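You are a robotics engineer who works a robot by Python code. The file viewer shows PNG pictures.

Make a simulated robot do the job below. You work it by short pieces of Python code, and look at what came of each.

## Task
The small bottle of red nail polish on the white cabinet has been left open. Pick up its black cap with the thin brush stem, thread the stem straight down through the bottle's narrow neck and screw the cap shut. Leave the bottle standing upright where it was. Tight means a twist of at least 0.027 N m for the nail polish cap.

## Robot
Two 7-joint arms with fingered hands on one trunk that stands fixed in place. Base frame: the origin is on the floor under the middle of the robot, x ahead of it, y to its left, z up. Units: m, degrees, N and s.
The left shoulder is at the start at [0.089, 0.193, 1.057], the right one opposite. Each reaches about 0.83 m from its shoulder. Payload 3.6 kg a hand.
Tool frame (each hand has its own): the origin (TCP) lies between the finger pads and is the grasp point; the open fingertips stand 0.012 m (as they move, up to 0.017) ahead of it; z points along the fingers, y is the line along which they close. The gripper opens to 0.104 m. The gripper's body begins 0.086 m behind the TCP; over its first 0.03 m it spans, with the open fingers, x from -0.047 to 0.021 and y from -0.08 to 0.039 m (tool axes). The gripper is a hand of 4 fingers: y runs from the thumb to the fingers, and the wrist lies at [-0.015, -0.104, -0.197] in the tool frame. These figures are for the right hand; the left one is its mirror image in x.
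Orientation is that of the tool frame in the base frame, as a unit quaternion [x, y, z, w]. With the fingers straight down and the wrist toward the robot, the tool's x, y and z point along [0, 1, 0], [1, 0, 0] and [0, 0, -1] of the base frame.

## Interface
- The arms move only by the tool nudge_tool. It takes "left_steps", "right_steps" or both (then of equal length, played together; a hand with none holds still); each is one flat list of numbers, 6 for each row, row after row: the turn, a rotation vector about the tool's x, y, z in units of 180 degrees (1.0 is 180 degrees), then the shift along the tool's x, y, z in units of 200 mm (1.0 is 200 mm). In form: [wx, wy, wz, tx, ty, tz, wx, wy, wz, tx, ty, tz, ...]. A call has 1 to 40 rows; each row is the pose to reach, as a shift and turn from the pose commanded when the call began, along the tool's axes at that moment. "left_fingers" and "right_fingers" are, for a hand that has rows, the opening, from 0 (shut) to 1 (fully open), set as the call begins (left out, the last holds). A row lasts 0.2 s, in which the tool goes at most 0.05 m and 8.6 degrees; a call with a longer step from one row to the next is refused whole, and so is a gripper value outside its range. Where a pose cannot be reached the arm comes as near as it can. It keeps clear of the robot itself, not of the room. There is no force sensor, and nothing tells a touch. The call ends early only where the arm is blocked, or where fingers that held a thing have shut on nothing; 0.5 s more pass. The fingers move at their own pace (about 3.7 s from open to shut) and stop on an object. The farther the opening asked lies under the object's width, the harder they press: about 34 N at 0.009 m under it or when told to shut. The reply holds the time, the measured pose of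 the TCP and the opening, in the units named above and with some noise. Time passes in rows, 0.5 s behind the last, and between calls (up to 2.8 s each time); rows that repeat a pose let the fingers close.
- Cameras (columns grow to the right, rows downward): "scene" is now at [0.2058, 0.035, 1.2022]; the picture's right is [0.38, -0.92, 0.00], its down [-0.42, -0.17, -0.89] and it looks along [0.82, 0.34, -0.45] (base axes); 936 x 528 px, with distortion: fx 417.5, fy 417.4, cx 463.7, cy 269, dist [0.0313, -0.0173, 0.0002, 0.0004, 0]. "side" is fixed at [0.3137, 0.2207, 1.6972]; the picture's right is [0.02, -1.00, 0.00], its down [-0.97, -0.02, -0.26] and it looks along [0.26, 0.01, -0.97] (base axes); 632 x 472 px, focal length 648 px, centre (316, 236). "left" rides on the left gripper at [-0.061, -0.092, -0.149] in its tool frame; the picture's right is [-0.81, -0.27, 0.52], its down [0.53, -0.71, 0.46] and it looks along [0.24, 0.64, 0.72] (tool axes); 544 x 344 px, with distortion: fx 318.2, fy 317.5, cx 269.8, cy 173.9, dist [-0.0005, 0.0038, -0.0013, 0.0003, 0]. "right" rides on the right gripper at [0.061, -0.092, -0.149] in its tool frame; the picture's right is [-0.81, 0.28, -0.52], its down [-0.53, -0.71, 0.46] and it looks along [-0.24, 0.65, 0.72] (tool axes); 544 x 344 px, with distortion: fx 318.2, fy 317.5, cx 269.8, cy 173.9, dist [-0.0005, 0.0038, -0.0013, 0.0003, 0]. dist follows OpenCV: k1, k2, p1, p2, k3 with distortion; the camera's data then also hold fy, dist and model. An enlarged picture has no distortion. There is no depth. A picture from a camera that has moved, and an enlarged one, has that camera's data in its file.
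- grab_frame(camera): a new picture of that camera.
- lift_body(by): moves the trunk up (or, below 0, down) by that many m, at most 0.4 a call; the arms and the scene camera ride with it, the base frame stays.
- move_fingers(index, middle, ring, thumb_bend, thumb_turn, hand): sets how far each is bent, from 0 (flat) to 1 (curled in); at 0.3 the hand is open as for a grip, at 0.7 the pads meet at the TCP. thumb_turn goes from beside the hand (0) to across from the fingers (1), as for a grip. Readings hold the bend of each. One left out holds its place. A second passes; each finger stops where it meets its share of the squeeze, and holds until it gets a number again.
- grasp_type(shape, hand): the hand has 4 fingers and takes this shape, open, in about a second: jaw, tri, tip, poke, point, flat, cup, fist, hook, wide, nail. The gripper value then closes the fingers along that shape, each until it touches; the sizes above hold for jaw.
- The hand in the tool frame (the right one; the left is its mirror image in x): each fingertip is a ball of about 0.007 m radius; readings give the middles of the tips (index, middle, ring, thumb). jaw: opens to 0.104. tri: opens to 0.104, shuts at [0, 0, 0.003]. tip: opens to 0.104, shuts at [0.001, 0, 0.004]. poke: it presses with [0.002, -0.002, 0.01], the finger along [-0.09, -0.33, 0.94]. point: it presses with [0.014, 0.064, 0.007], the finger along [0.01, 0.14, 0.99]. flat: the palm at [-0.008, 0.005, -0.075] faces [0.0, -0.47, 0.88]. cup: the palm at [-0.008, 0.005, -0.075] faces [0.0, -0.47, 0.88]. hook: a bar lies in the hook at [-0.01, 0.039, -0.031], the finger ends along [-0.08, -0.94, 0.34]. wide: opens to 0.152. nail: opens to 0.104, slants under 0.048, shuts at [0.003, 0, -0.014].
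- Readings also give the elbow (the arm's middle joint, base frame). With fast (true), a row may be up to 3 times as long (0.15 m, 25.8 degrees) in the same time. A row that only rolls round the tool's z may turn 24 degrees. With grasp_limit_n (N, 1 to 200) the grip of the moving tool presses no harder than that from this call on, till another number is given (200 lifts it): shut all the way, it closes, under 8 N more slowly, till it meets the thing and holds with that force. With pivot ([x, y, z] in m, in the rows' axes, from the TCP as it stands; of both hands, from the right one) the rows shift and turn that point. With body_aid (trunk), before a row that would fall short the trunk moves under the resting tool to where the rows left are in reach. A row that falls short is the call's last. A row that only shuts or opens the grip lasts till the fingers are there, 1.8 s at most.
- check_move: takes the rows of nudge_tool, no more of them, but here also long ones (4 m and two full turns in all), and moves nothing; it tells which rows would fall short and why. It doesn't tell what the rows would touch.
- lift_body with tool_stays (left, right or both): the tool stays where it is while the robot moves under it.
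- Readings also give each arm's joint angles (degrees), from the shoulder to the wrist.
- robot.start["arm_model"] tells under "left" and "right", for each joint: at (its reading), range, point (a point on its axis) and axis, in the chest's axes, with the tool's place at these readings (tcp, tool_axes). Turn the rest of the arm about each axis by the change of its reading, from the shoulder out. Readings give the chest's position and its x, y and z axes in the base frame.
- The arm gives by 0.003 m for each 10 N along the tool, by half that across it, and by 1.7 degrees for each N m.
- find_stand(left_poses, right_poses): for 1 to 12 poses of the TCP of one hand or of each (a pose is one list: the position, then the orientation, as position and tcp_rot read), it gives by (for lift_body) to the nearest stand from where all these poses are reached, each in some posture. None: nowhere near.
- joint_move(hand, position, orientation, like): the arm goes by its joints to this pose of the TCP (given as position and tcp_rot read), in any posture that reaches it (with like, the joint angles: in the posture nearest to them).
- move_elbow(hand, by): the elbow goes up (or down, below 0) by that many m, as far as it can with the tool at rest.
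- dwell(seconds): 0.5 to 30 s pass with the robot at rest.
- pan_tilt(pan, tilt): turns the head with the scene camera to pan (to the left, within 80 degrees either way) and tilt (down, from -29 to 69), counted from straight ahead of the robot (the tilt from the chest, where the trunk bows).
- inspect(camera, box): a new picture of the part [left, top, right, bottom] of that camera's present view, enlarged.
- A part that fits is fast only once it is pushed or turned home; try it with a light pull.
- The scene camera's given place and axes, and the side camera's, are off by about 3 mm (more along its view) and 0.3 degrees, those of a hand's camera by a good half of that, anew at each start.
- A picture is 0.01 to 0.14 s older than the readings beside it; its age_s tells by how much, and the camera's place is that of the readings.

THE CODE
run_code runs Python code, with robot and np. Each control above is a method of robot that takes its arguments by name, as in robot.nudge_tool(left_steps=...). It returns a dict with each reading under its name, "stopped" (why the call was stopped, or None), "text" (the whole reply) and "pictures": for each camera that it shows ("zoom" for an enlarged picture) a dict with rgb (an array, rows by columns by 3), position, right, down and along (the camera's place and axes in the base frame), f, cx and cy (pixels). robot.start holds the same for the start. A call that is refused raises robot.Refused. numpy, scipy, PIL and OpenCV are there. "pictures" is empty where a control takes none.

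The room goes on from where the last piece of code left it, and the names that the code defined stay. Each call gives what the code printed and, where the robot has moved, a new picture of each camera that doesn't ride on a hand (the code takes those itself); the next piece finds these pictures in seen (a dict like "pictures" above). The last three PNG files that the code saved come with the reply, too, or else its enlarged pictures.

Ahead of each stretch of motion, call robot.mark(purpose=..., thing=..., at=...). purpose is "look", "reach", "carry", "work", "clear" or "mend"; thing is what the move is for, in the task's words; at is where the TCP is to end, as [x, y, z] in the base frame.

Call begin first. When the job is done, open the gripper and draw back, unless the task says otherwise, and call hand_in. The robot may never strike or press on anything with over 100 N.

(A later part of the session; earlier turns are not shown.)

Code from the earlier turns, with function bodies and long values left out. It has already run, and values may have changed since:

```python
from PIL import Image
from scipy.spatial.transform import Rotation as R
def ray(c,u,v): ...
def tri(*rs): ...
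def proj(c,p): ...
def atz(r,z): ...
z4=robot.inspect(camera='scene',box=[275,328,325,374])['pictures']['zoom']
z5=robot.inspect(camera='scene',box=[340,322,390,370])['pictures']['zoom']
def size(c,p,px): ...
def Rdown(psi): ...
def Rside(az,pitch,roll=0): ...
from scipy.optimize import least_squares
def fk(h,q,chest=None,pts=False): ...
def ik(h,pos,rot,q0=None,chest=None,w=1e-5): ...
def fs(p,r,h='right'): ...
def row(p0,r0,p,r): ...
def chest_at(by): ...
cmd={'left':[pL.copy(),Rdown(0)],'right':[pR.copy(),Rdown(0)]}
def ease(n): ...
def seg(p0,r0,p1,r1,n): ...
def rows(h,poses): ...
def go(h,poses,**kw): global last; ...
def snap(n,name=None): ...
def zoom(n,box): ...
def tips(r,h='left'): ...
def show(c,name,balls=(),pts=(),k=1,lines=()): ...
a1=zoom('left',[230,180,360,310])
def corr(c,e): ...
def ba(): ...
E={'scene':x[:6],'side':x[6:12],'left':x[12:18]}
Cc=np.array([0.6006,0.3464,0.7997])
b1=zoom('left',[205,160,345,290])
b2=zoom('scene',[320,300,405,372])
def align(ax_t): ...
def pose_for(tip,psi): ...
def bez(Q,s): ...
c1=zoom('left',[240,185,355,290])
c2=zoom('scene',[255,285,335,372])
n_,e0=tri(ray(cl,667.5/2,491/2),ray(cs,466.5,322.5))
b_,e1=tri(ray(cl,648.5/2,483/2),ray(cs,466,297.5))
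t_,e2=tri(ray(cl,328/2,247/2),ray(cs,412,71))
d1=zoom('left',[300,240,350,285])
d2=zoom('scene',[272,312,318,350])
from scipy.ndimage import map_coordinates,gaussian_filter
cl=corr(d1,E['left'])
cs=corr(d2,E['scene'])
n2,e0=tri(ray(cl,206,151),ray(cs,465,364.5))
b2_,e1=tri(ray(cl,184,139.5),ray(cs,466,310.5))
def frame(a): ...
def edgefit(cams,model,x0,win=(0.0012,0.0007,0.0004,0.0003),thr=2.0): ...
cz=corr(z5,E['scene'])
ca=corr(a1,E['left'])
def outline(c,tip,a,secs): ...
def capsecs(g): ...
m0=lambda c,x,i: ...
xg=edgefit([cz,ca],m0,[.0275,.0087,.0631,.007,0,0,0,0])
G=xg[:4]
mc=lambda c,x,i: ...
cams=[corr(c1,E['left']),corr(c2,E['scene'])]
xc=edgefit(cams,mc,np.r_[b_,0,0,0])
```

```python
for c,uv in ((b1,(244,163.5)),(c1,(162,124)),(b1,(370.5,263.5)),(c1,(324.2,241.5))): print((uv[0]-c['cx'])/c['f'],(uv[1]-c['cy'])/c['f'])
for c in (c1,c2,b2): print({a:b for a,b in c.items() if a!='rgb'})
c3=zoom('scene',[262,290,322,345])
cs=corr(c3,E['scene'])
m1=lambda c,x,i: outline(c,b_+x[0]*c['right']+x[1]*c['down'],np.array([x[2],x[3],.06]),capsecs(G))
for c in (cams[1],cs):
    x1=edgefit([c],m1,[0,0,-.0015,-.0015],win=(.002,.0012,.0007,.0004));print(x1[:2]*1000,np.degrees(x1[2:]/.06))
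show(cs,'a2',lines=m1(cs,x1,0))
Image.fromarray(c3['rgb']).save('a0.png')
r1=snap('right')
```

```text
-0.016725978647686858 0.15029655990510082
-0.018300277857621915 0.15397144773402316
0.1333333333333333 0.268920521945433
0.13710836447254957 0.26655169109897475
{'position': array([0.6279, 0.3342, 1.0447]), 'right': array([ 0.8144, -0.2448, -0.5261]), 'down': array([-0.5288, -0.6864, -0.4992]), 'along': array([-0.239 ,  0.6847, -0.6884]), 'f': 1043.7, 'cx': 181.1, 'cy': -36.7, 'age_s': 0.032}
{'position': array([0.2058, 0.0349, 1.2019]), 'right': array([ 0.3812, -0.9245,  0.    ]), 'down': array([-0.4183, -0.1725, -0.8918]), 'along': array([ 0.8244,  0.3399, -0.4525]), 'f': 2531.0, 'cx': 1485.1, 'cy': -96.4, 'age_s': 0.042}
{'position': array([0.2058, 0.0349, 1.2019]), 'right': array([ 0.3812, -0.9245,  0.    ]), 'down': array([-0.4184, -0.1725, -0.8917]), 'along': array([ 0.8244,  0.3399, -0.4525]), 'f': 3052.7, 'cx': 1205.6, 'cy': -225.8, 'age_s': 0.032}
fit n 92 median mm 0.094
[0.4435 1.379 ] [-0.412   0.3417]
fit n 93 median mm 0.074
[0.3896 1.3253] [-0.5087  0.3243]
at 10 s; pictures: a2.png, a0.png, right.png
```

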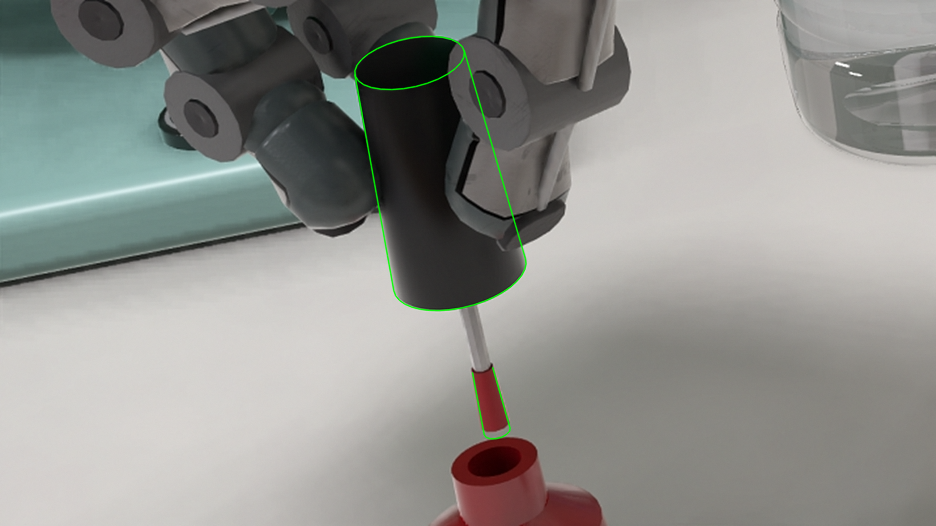

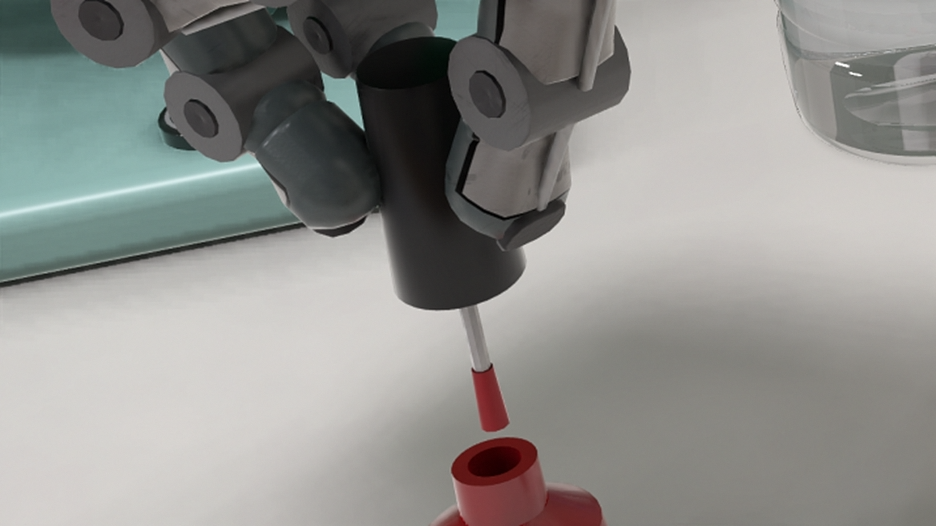

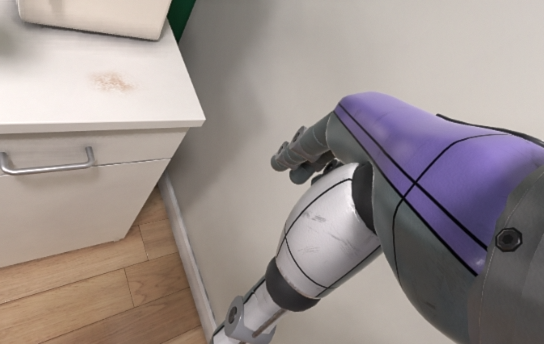

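```python
cams4=[corr(c1,E['left']),corr(c3,E['scene']),corr(d1,E['left']),corr(d2,E['scene'])]
m2=lambda c,x,i: outline(c,x[:3]+np.array([0,0,x[5]*(i%2==0)]),np.array([x[3],x[4],.06]),capsecs(x[6:10])[(i>=2):])
x2=edgefit(cams4,m2,np.r_[b2_,-.0004,.0004,0,.0265,.0089,.0618,.0071])
print((x2[:3]-n2)*1000,np.degrees(x2[3:5]/.06),x2[5:]*1000)
show(cams4[0],'a1',k=2,lines=m2(cams4[0],x2,0));show(cams4[1],'a2',lines=m2(cams4[1],x2,1))
# bottle profile
cz4=corr(z4,E['scene'])
def botsecs(g): return [(g[0],g[1],0,g[1],14,30,6),(g[2],g[3],g[2]+1e-4,g[3],0,40,0),(-1e-4,g[4],0,g[4],0,20,0)]
mb=lambda c,x,i: outline(c,n2+x[5]*c['right']+x[6]*c['down'],np.array([0,0,1.]),botsecs(x))
xb=edgefit([cz4],mb,[-.0085,.006,-.015,.013,.0037,0,0]);print(xb*1000);GB=xb[:5]
show(cz4,'a0',lines=mb(cz4,xb,0))
```

```text
fit n 254 median mm 0.061
[ 0.4974 -1.513   6.6157] [-0.5071  0.4138] [ 0.7022 26.1745  8.6617 61.9926  7.1776]
fit n 109 median mm 0.016
[ -8.1945   5.9588 -13.1007  12.9782   3.7168   0.2638  -0.0262]
at 10 s; pictures: a1.png, a2.png, a0.png
```

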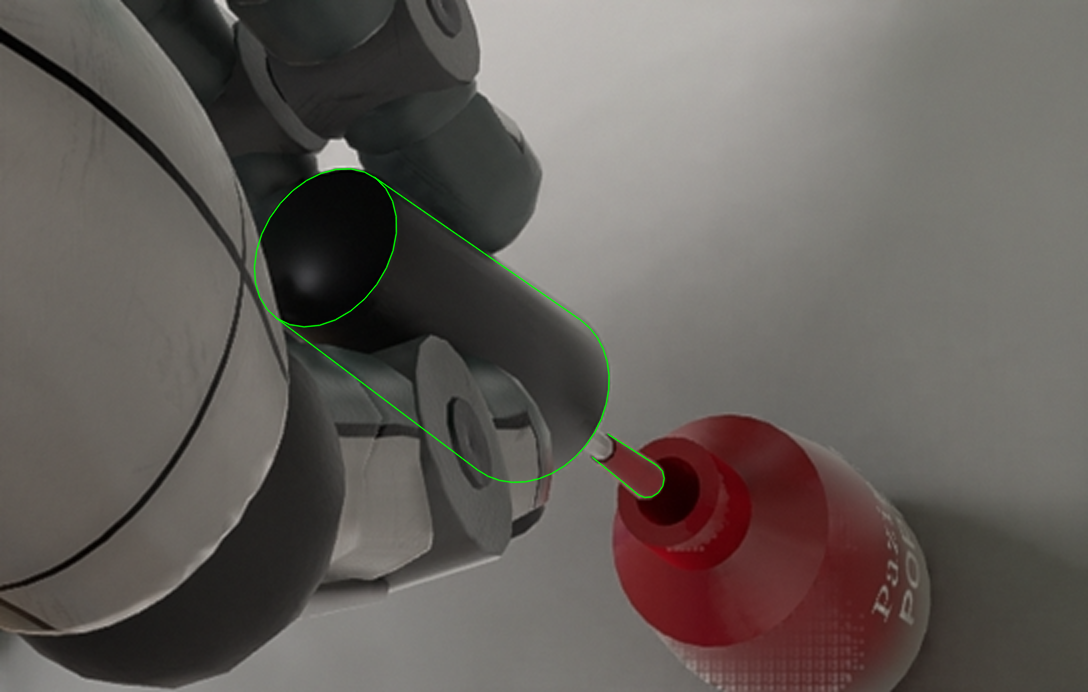

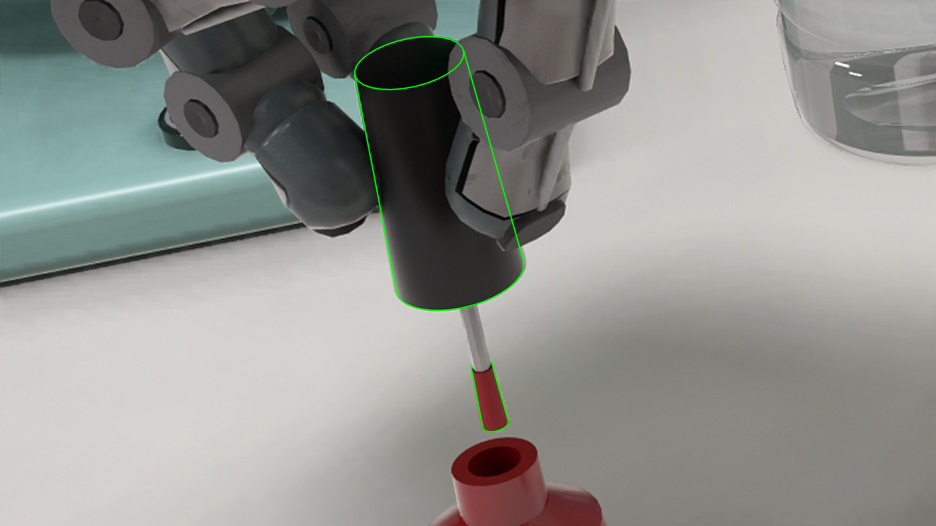

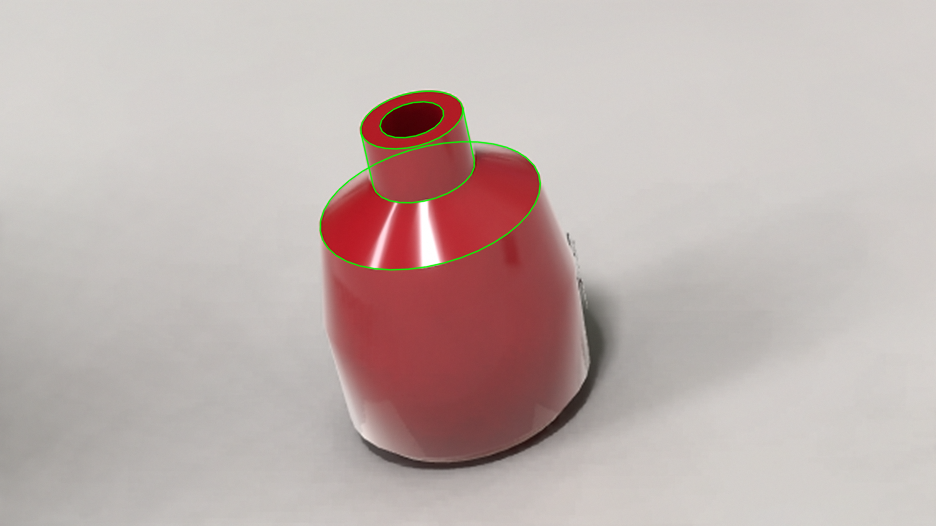

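```python
G=x2[6:10].copy();N=n2.copy()
tcp_act=np.array([0.5684,0.4345,0.9008]);off=tcp_act-cmd['left'][0]
rc=cmd['left'][1]
tip_t=rc.inv().apply(x2[:3]-tcp_act)
ax=np.array([x2[3]*.6,x2[4]*.6,.06]);ax/=np.linalg.norm(ax);ax_t=rc.inv().apply(-ax);A=align(ax_t);print(off,tip_t,ax_t)
P=[pose_for(N+[0,0,z],90) for z in (0.0055,0.004,0.0015,-0.002,-0.007,-0.013,-0.019,-0.023,-0.025)]
r=go('left',P)
def look(tipguess,nguess=None,both=True):
    global f1,f2,xf
    nguess=N if nguess is None else nguess
    f1=zoom('left',[240,190,360,300]);f2=zoom('scene',[262,305,332,372])
    cs_=[corr(f1,E['left']),corr(f2,E['scene'])]
    def m(c,x,i):
        dz=np.array([0,0,x[5]*(i==0)])
        return outline(c,x[:3]+dz,np.array([x[3],x[4],.06]),capsecs(G)[:1])+outline(c,x[6:9]+dz,np.array([0,0,1.]),[(GB[2],GB[3],GB[2]+1e-4,GB[3],0,70,0)])
    xf=edgefit(cs_,m,np.r_[tipguess,0,0,0.0005,nguess],win=(.0018,.0012,.0007,.0004,.0003))
    a=np.array([xf[3],xf[4],.06]);a/=np.linalg.norm(a);sk=xf[:3]+a*G[0]
    print('skirt-neck mm',((sk-xf[6:9])*1000).round(2),'tilt',np.degrees(xf[3:5]/.06).round(2),'bottle moved',((xf[6:9]-N)*1000).round(2),'dz',round(xf[5]*1000,2))
    show(cs_[0],'a1',k=2,lines=m(cs_[0],xf,0));show(cs_[1],'a2',lines=m(cs_[1],xf,1))
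look(N-[0,0,.025])
```

```text
[ 0.0015  0.0001 -0.0002] [-0.0001 -0.0014  0.0505] [ 0.0032 -0.0659  0.9978]
t 12.4 stopped None pos [0.5685, 0.4341, 0.8695] err mm [ 1.8 -1.6  0.1] rot err [ 0.    0.18 -0.11] w 0.0083
fit n 245 median mm 0.042
skirt-neck mm [ 0.91 -1.07  1.49] tilt [-0.28  0.18] bottle moved [ 0.75  0.52 -0.79] dz 0.62
at 12 s; pictures: scene, side, a1.png, a2.png
```

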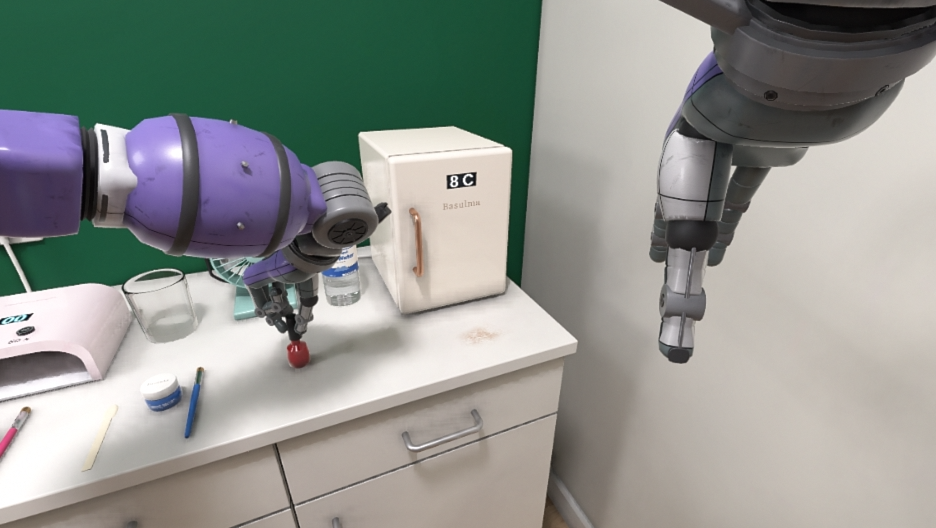

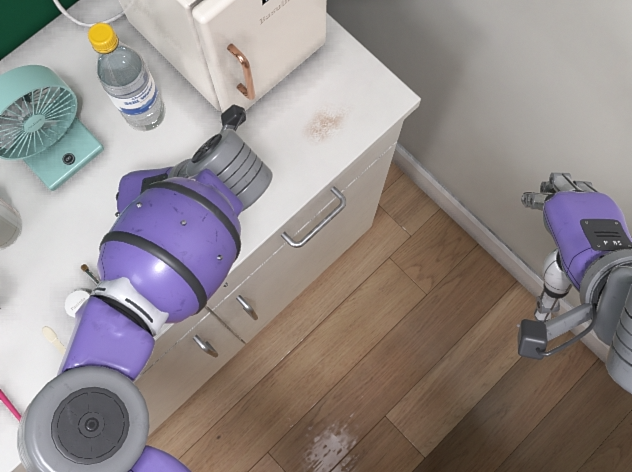

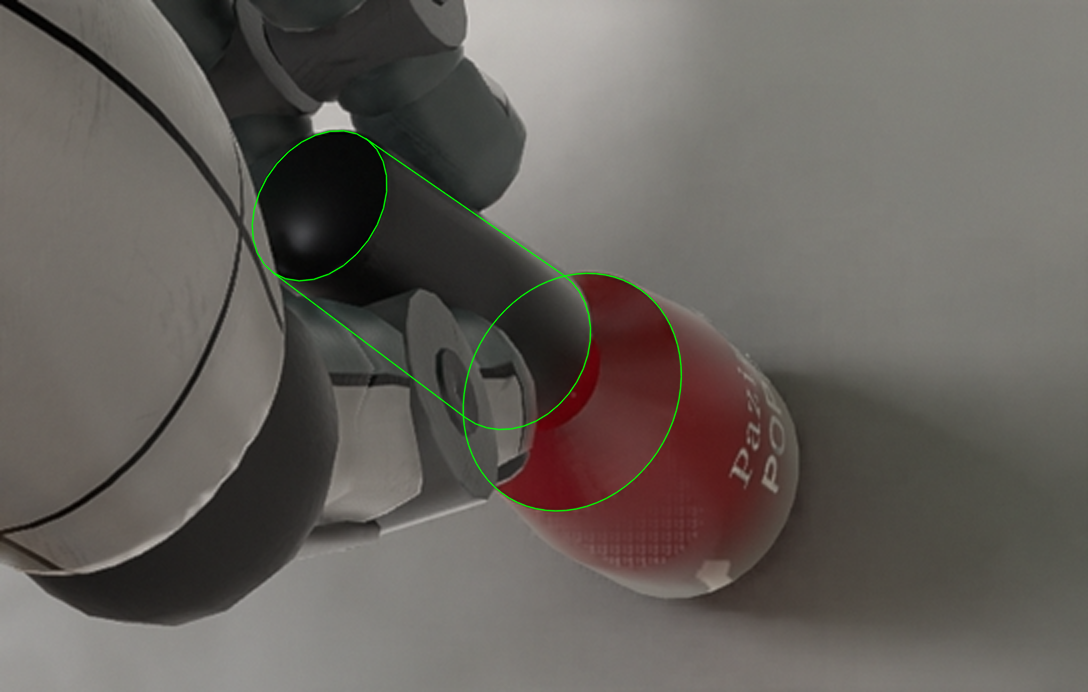

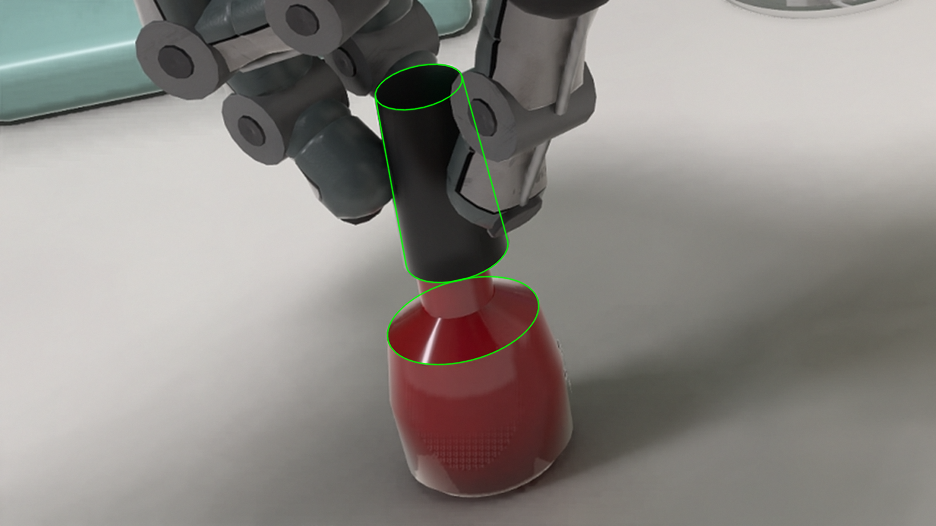

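```python
p0,r0=cmd['left']
d=np.array([-0.0009,0.0011,0]);off=off-d
r=go('left',[(p0+d+[0,0,z],r0) for z in (-0.0003,-0.001,-0.0025,-0.004,-0.0055)])
print(r['left_fingertips'])
look(N-[0,0,.0305])
```

```text
t 13.6 stopped None pos [0.5667, 0.4358, 0.8664] err mm [ 0.9 -1.   2.5] rot err [ 0.   -0.16 -0.12] w 0.0091
[[-0.0091, 0.0122, 0.0039], [0.0075, 0.011, 0.0036], [0.0241, -0.0046, -0.0662], [-0.0007, -0.0113, 0.0031]]
fit n 196 median mm 0.058
skirt-neck mm [-1.33  0.01 -5.76] tilt [-1.79  1.  ] bottle moved [ 0.4  -0.02 -0.08] dz 0.05
at 14 s; pictures: scene, side, a1.png, a2.png
```

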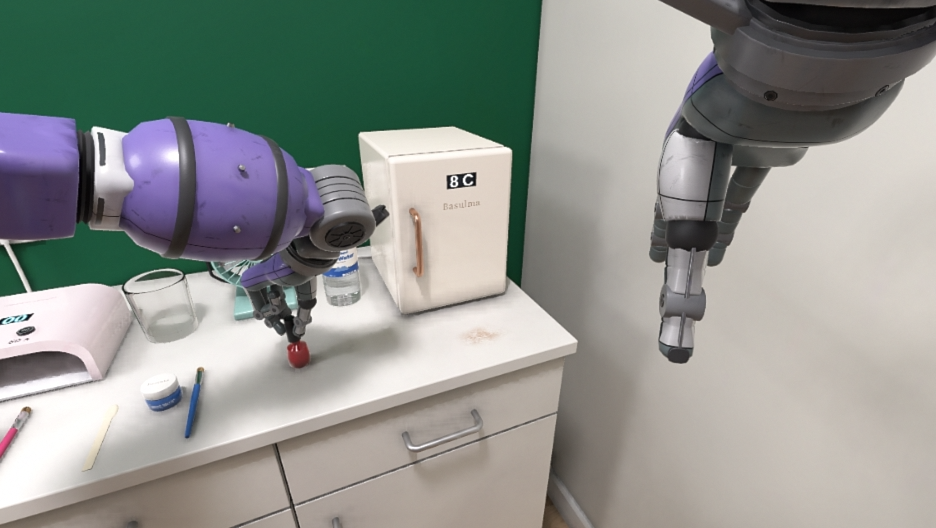

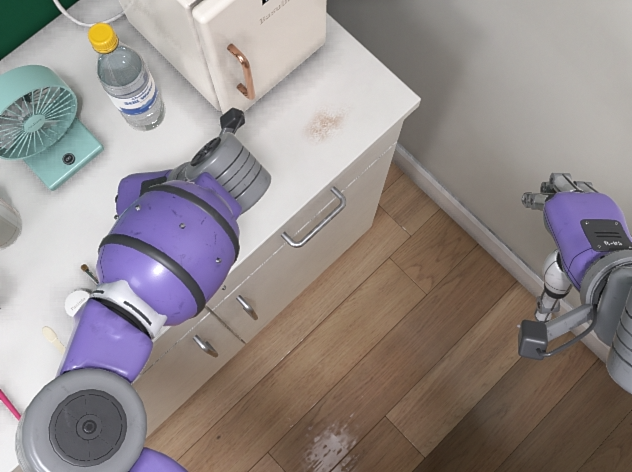

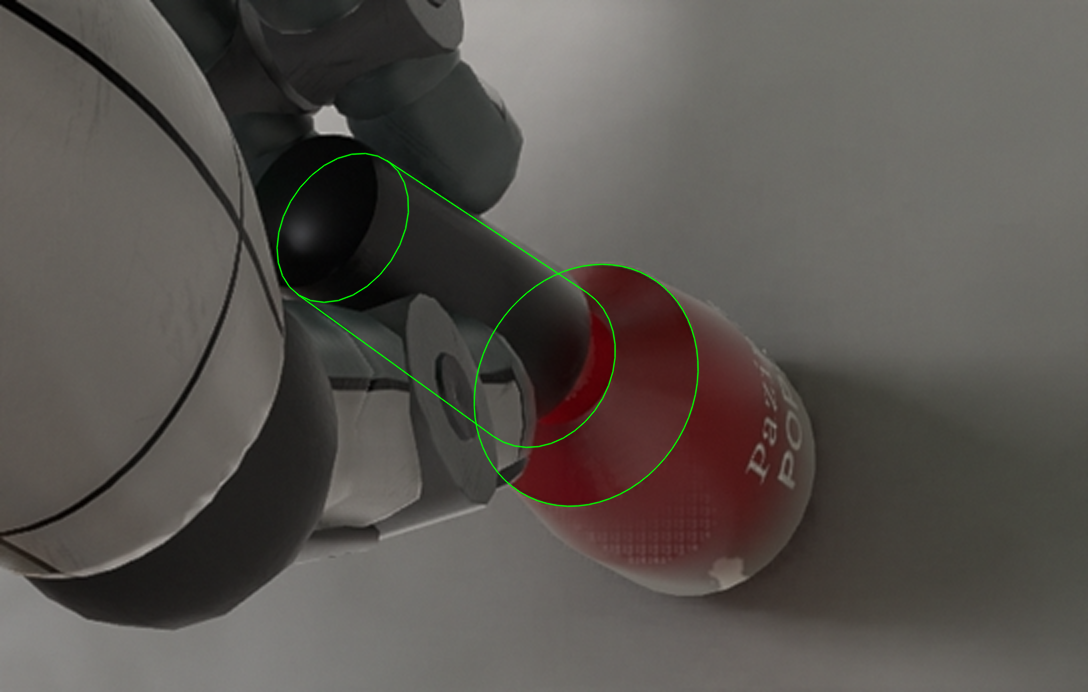

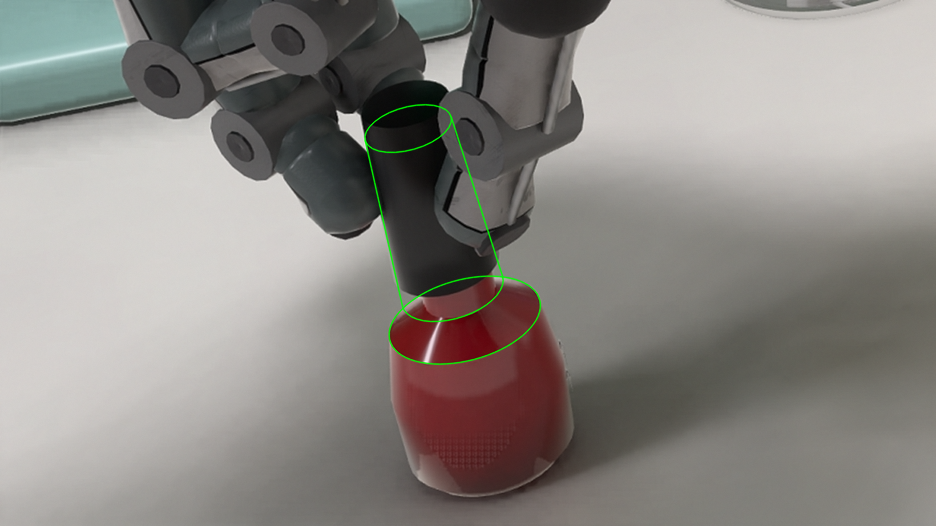

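```python
look(N+[-0.0005,0.0005,-.0265])
g2=zoom('scene',[272,322,318,356]);Image.fromarray(g2['rgb']).save('a0.png')
```

```text
fit n 254 median mm 0.048
skirt-neck mm [-1.12  0.19 -0.42] tilt [-2.37 -0.27] bottle moved [ 0.38 -0.02 -0.07] dz -0.01
at 14 s; pictures: a1.png, a2.png, a0.png
```

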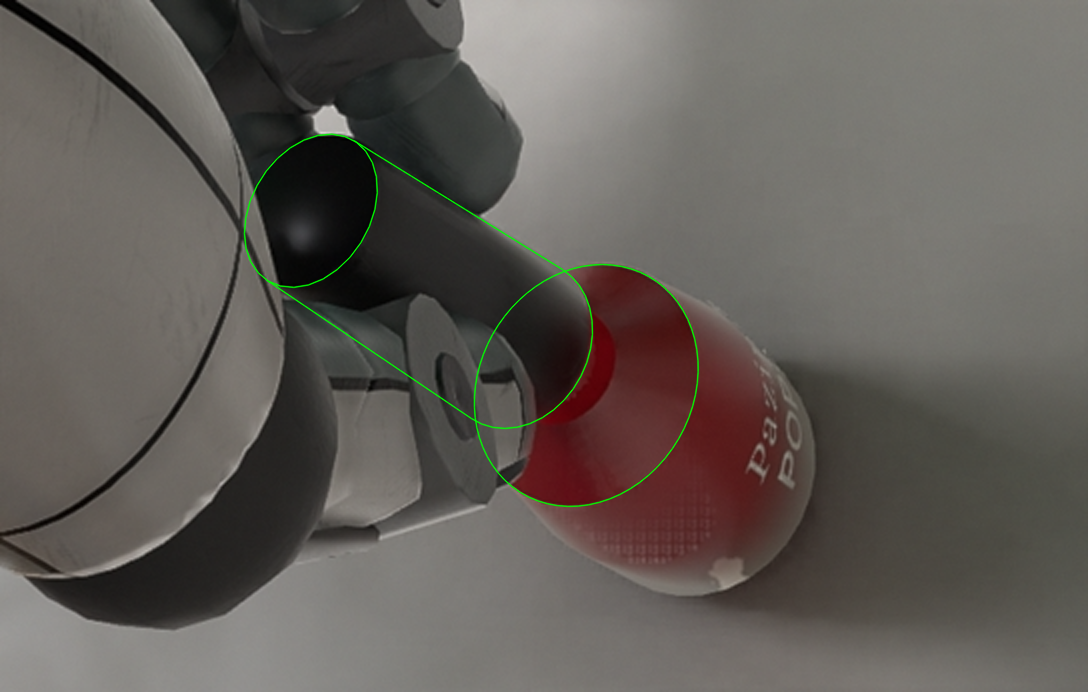

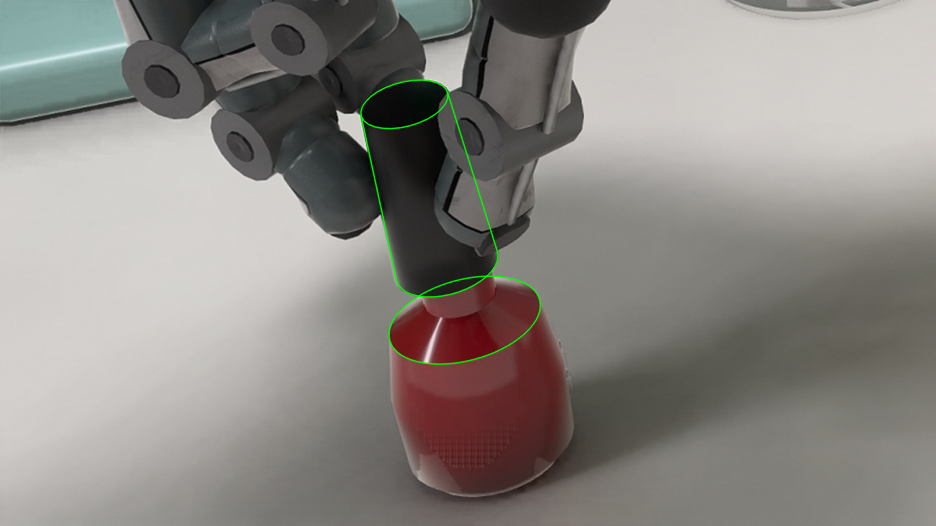

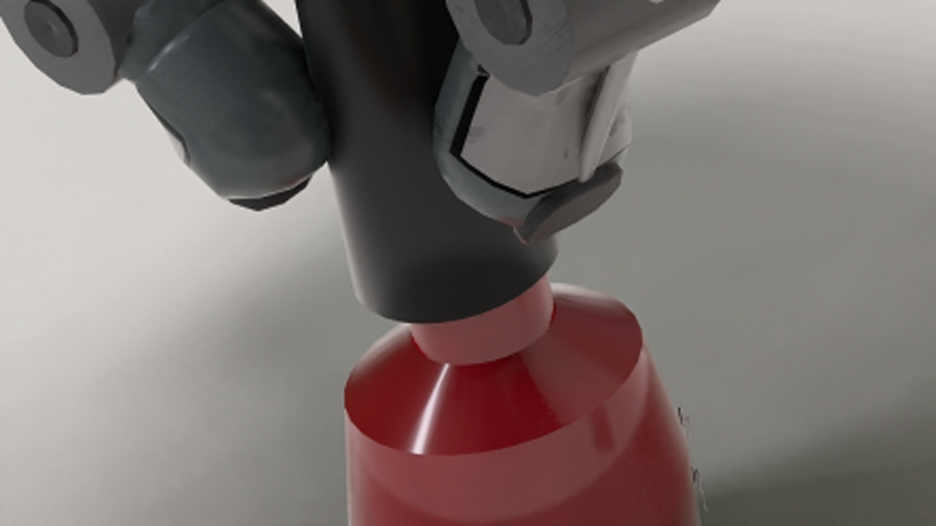

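```python
p0,r0=cmd['left']
robot.mark(purpose='carry',thing='black cap with the brush stem',at=[0.5684,0.4356,0.864])
d=np.array([0.0011,-0.0001,0]);off=off-d
r=go('left',[(p0+[0,0,.0026],r0),(p0+d+[0,0,.0036],r0)])
print(r['left_fingertips'],r['left_joint angles'])
look(N+[0,0,-.0258])
```

```text
t 14.3 stopped None pos [0.5684, 0.4376, 0.8672] err mm [ 1.5  0.9 -0.3] rot err [-0.11  0.18  0.01] w 0.0091
[[-0.0091, 0.0122, 0.0039], [0.0075, 0.011, 0.0036], [0.0241, -0.0046, -0.0662], [-0.0007, -0.0113, 0.0031]] [-26.9, 130.8, 46.2, 85.4, 74.7, -91.0, 121.7]
fit n 235 median mm 0.07
skirt-neck mm [-0.46  1.32  0.2 ] tilt [-0.53 -1.51] bottle moved [ 0.59  0.58 -0.2 ] dz 2.9
at 14 s; pictures: scene, side, a1.png, a2.png
```

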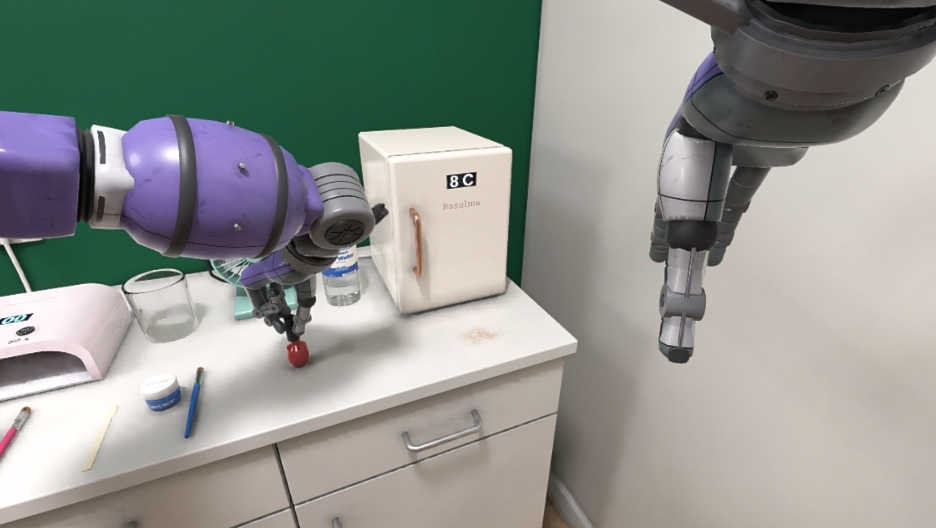

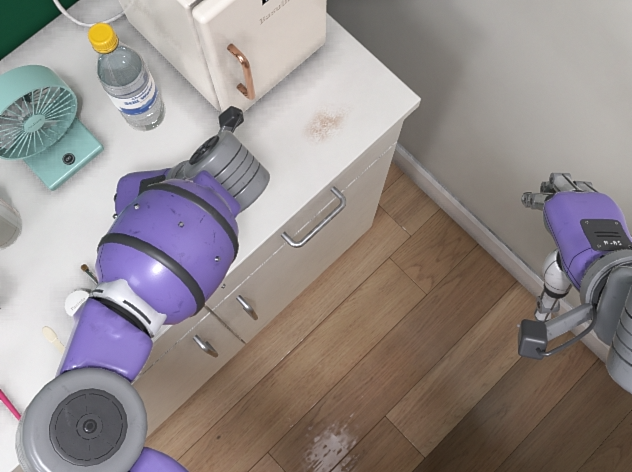

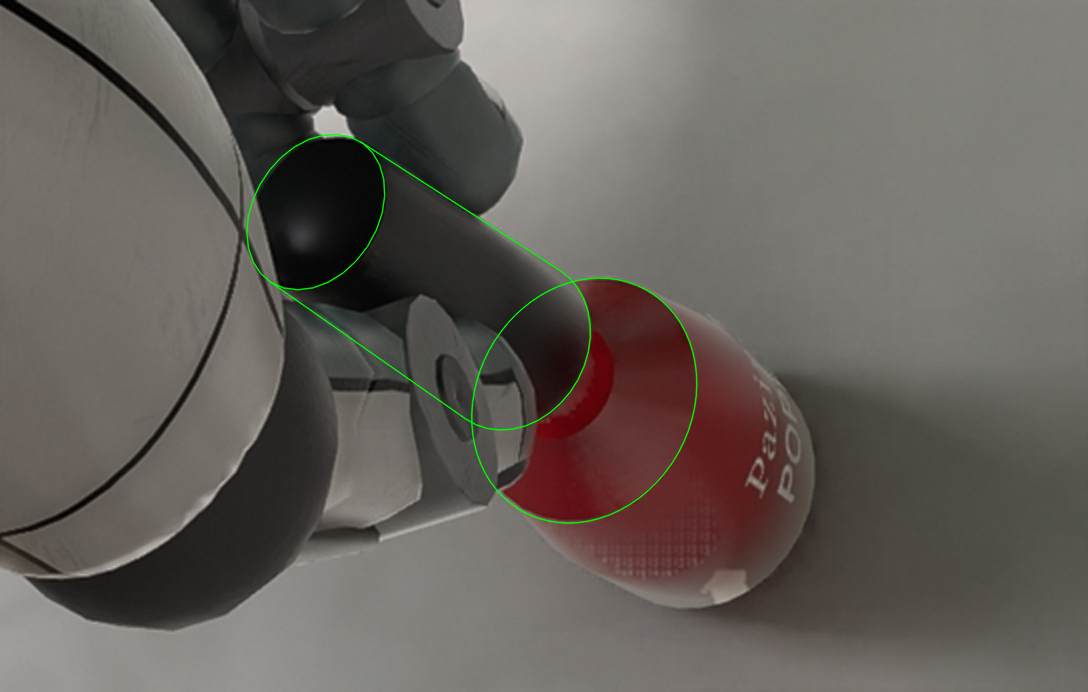

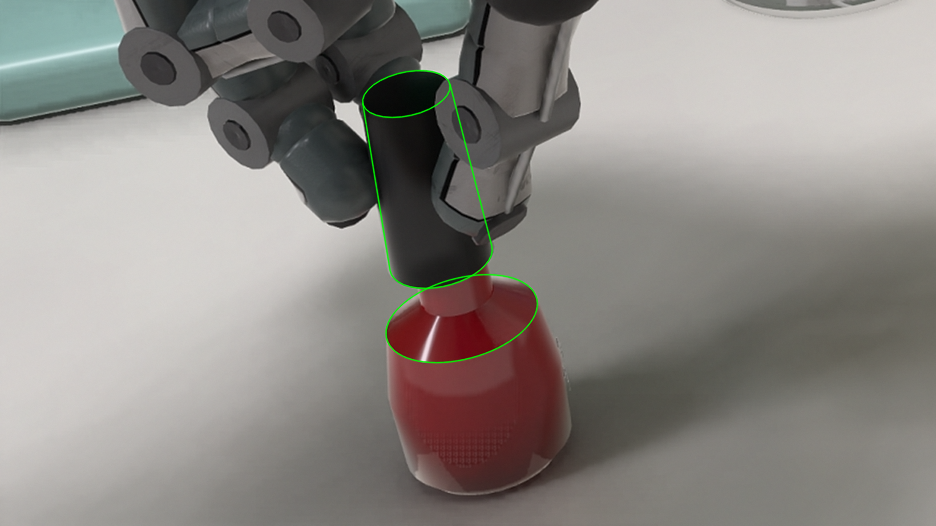

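```python
def look(skirt,tilt=(0,0),nguess=None,lb=[240,190,360,300],sb=[262,305,332,372]):
    global f1,f2,xf
    nguess=N if nguess is None else nguess
    f1=zoom('left',lb);f2=zoom('scene',sb)
    cs_=[corr(f1,E['left']),corr(f2,E['scene'])]
    en=np.cross(N-f1['position'],N-f2['position']);en/=np.linalg.norm(en)
    def m(c,x,i):
        dz=en*x[5]*(i==0);a=np.array([x[3],x[4],.06]);a/=np.linalg.norm(a)
        return outline(c,x[:3]-a*G[0]+dz,a,capsecs(G)[:1])+outline(c,x[6:9]+dz,np.array([0,0,1.]),[(GB[2],GB[3],GB[2]+1e-4,GB[3],0,70,0)])
    xf=edgefit(cs_,m,np.r_[nguess+np.array(skirt)/1000,np.radians(tilt)*.06,0,nguess],win=(.0012,.0008,.0006,.0004,.0003),thr=1.5)
    print('skirt-neck mm',((xf[:3]-xf[6:9])*1000).round(2),'tilt',np.degrees(xf[3:5]/.06).round(2),'bottle moved',((xf[6:9]-N)*1000).round(2),'dz',round(xf[5]*1000,2))
    show(cs_[0],'a1',k=2,lines=m(cs_[0],xf,0));show(cs_[1],'a2',lines=m(cs_[1],xf,1))
look([-0.3,1.3,0.3],(-2,-0.5),N+[.0005,.0005,0])
r=robot.grab_frame(camera='scene');print(r['text'])
```

```text
fit n 250 median mm 0.042
skirt-neck mm [-0.49  1.19  0.3 ] tilt [-0.73 -1.23] bottle moved [ 0.56  0.5  -0.16] dz -1.58
taken
at 14 s; pictures: a1.png, a2.png
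```

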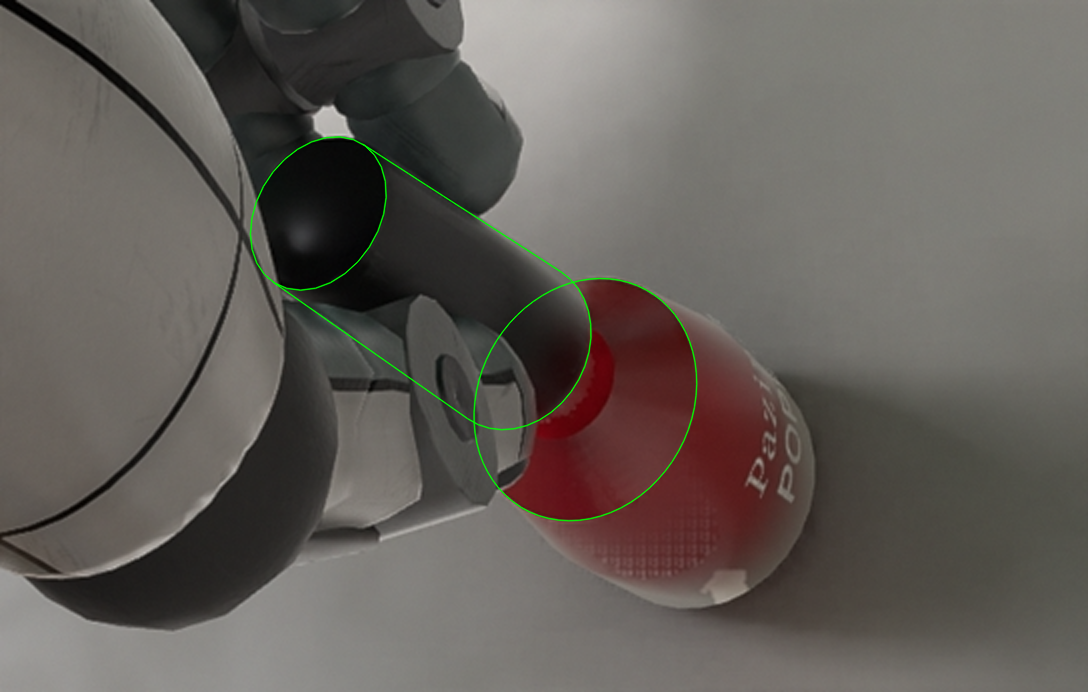

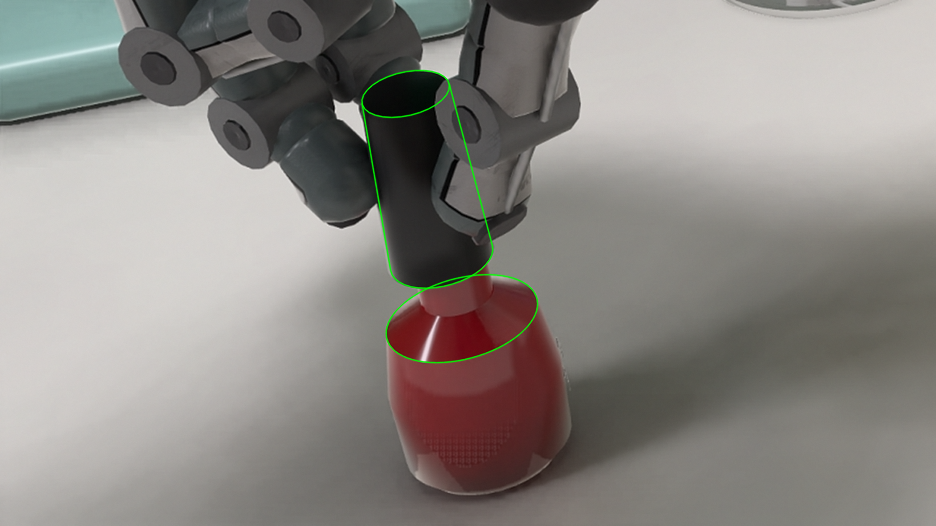

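```python
def adjust(pose,pivot,dxyz,dtilt=(0,0),yaw=0):
    # turn about the pivot (base frame, in commanded coordinates): dtilt moves the top toward +x,+y (deg)
    p,r=pose;Rr=R.from_rotvec(np.radians([-dtilt[1],dtilt[0],0]));Rr=R.from_rotvec([0,0,np.radians(yaw)])*Rr
    return (pivot+Rr.apply(p-pivot)+np.array(dxyz)/1000,Rr*r)
p0,r0=cmd['left'];sk_t=tip_t-ax_t*G[0];piv=p0+r0.apply(sk_t)
P=[adjust((p0,r0),piv,[0.1,-0.5,0],(0.7,0.45)),adjust((p0,r0),piv,[0.2,-0.85,-0.2],(1.4,0.9)),adjust((p0,r0),piv,[0.2,-0.85,-0.9],(1.4,0.9)),adjust((p0,r0),piv,[0.2,-0.85,-1.8],(1.4,0.9))]
r=go('left',P)
look([0,0,-0.8],(0,0),N+[.0005,.0003,0])
```

```text
t 15.4 stopped None pos [0.569, 0.4356, 0.8668] err mm [ 1.3 -0.6  1.1] rot err [-0.02 -0.3   0.04] w 0.0091
fit n 243 median mm 0.059
skirt-neck mm [ 0.16 -0.71 -1.58] tilt [ 0.5  -0.22] bottle moved [ 0.92  0.19 -0.19] dz -0.7
at 15 s; pictures: scene, side, a1.png, a2.png
```

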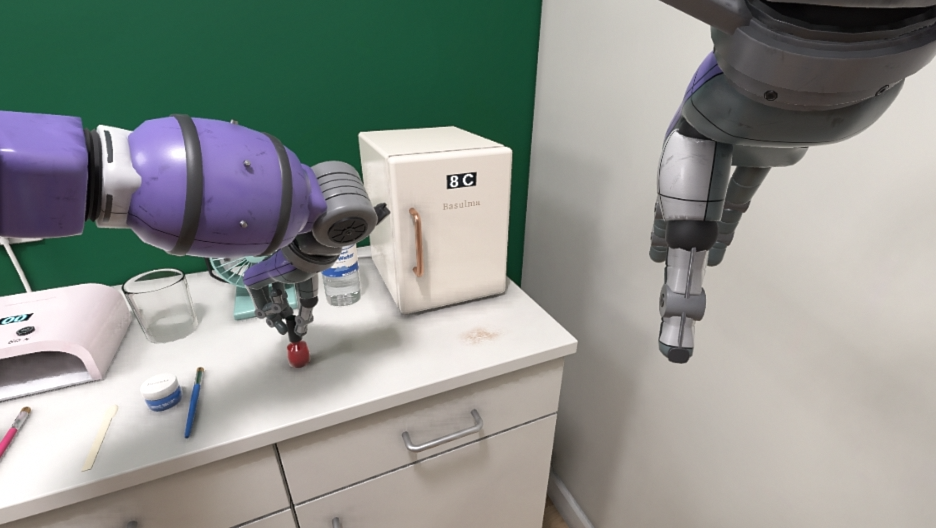

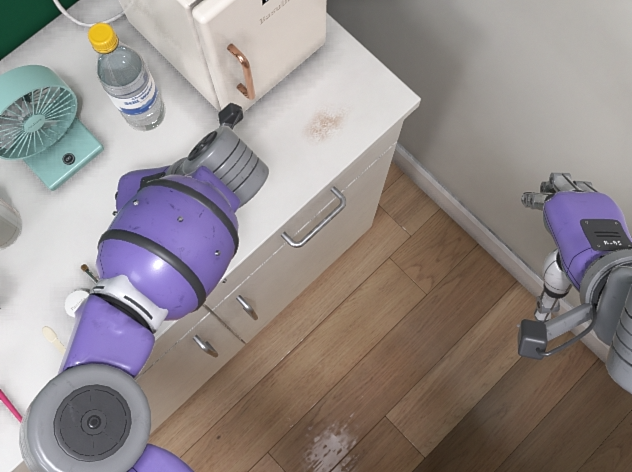

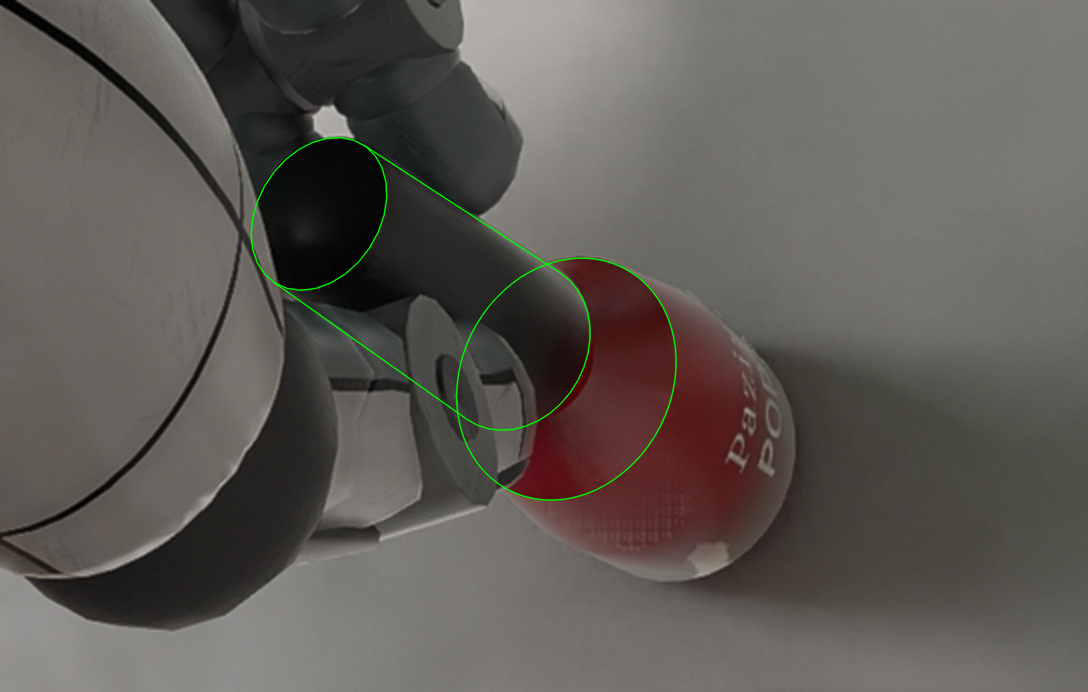

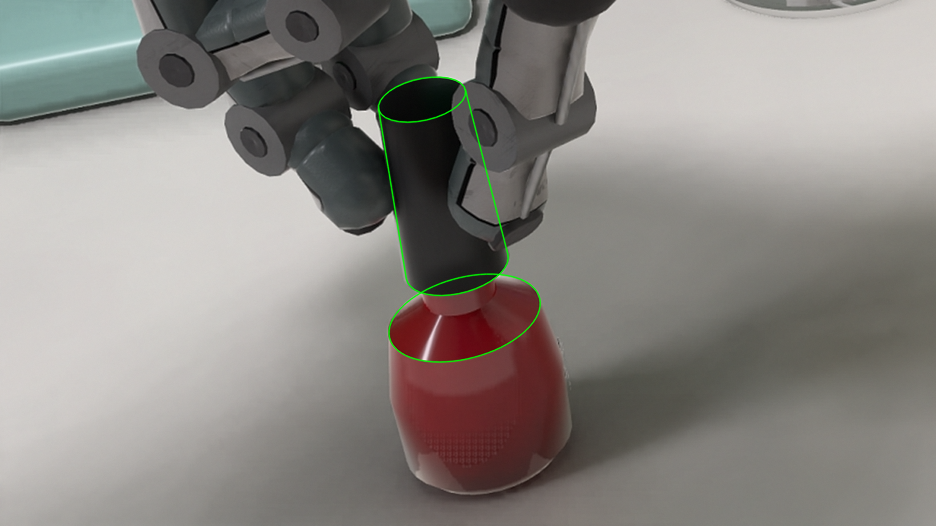

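```python
p0,r0=cmd['left']
r=go('left',[(p0+[0,0.0003,z],r0) for z in (-.001,-.002,-.003)])
look([0,-.3,-3.8],(0,0),N+[.0008,.0002,0])
```

```text
t 16.2 stopped None pos [0.5697, 0.4348, 0.8637] err mm [ 2.  -1.7  1. ] rot err [-0.02 -0.3   0.04] w 0.0098
fit n 237 median mm 0.061
skirt-neck mm [ 0.   -0.43 -3.73] tilt [ 0.84 -0.32] bottle moved [ 1.37  0.97 -0.95] dz -0.83
at 16 s; pictures: scene, side, a1.png, a2.png
```

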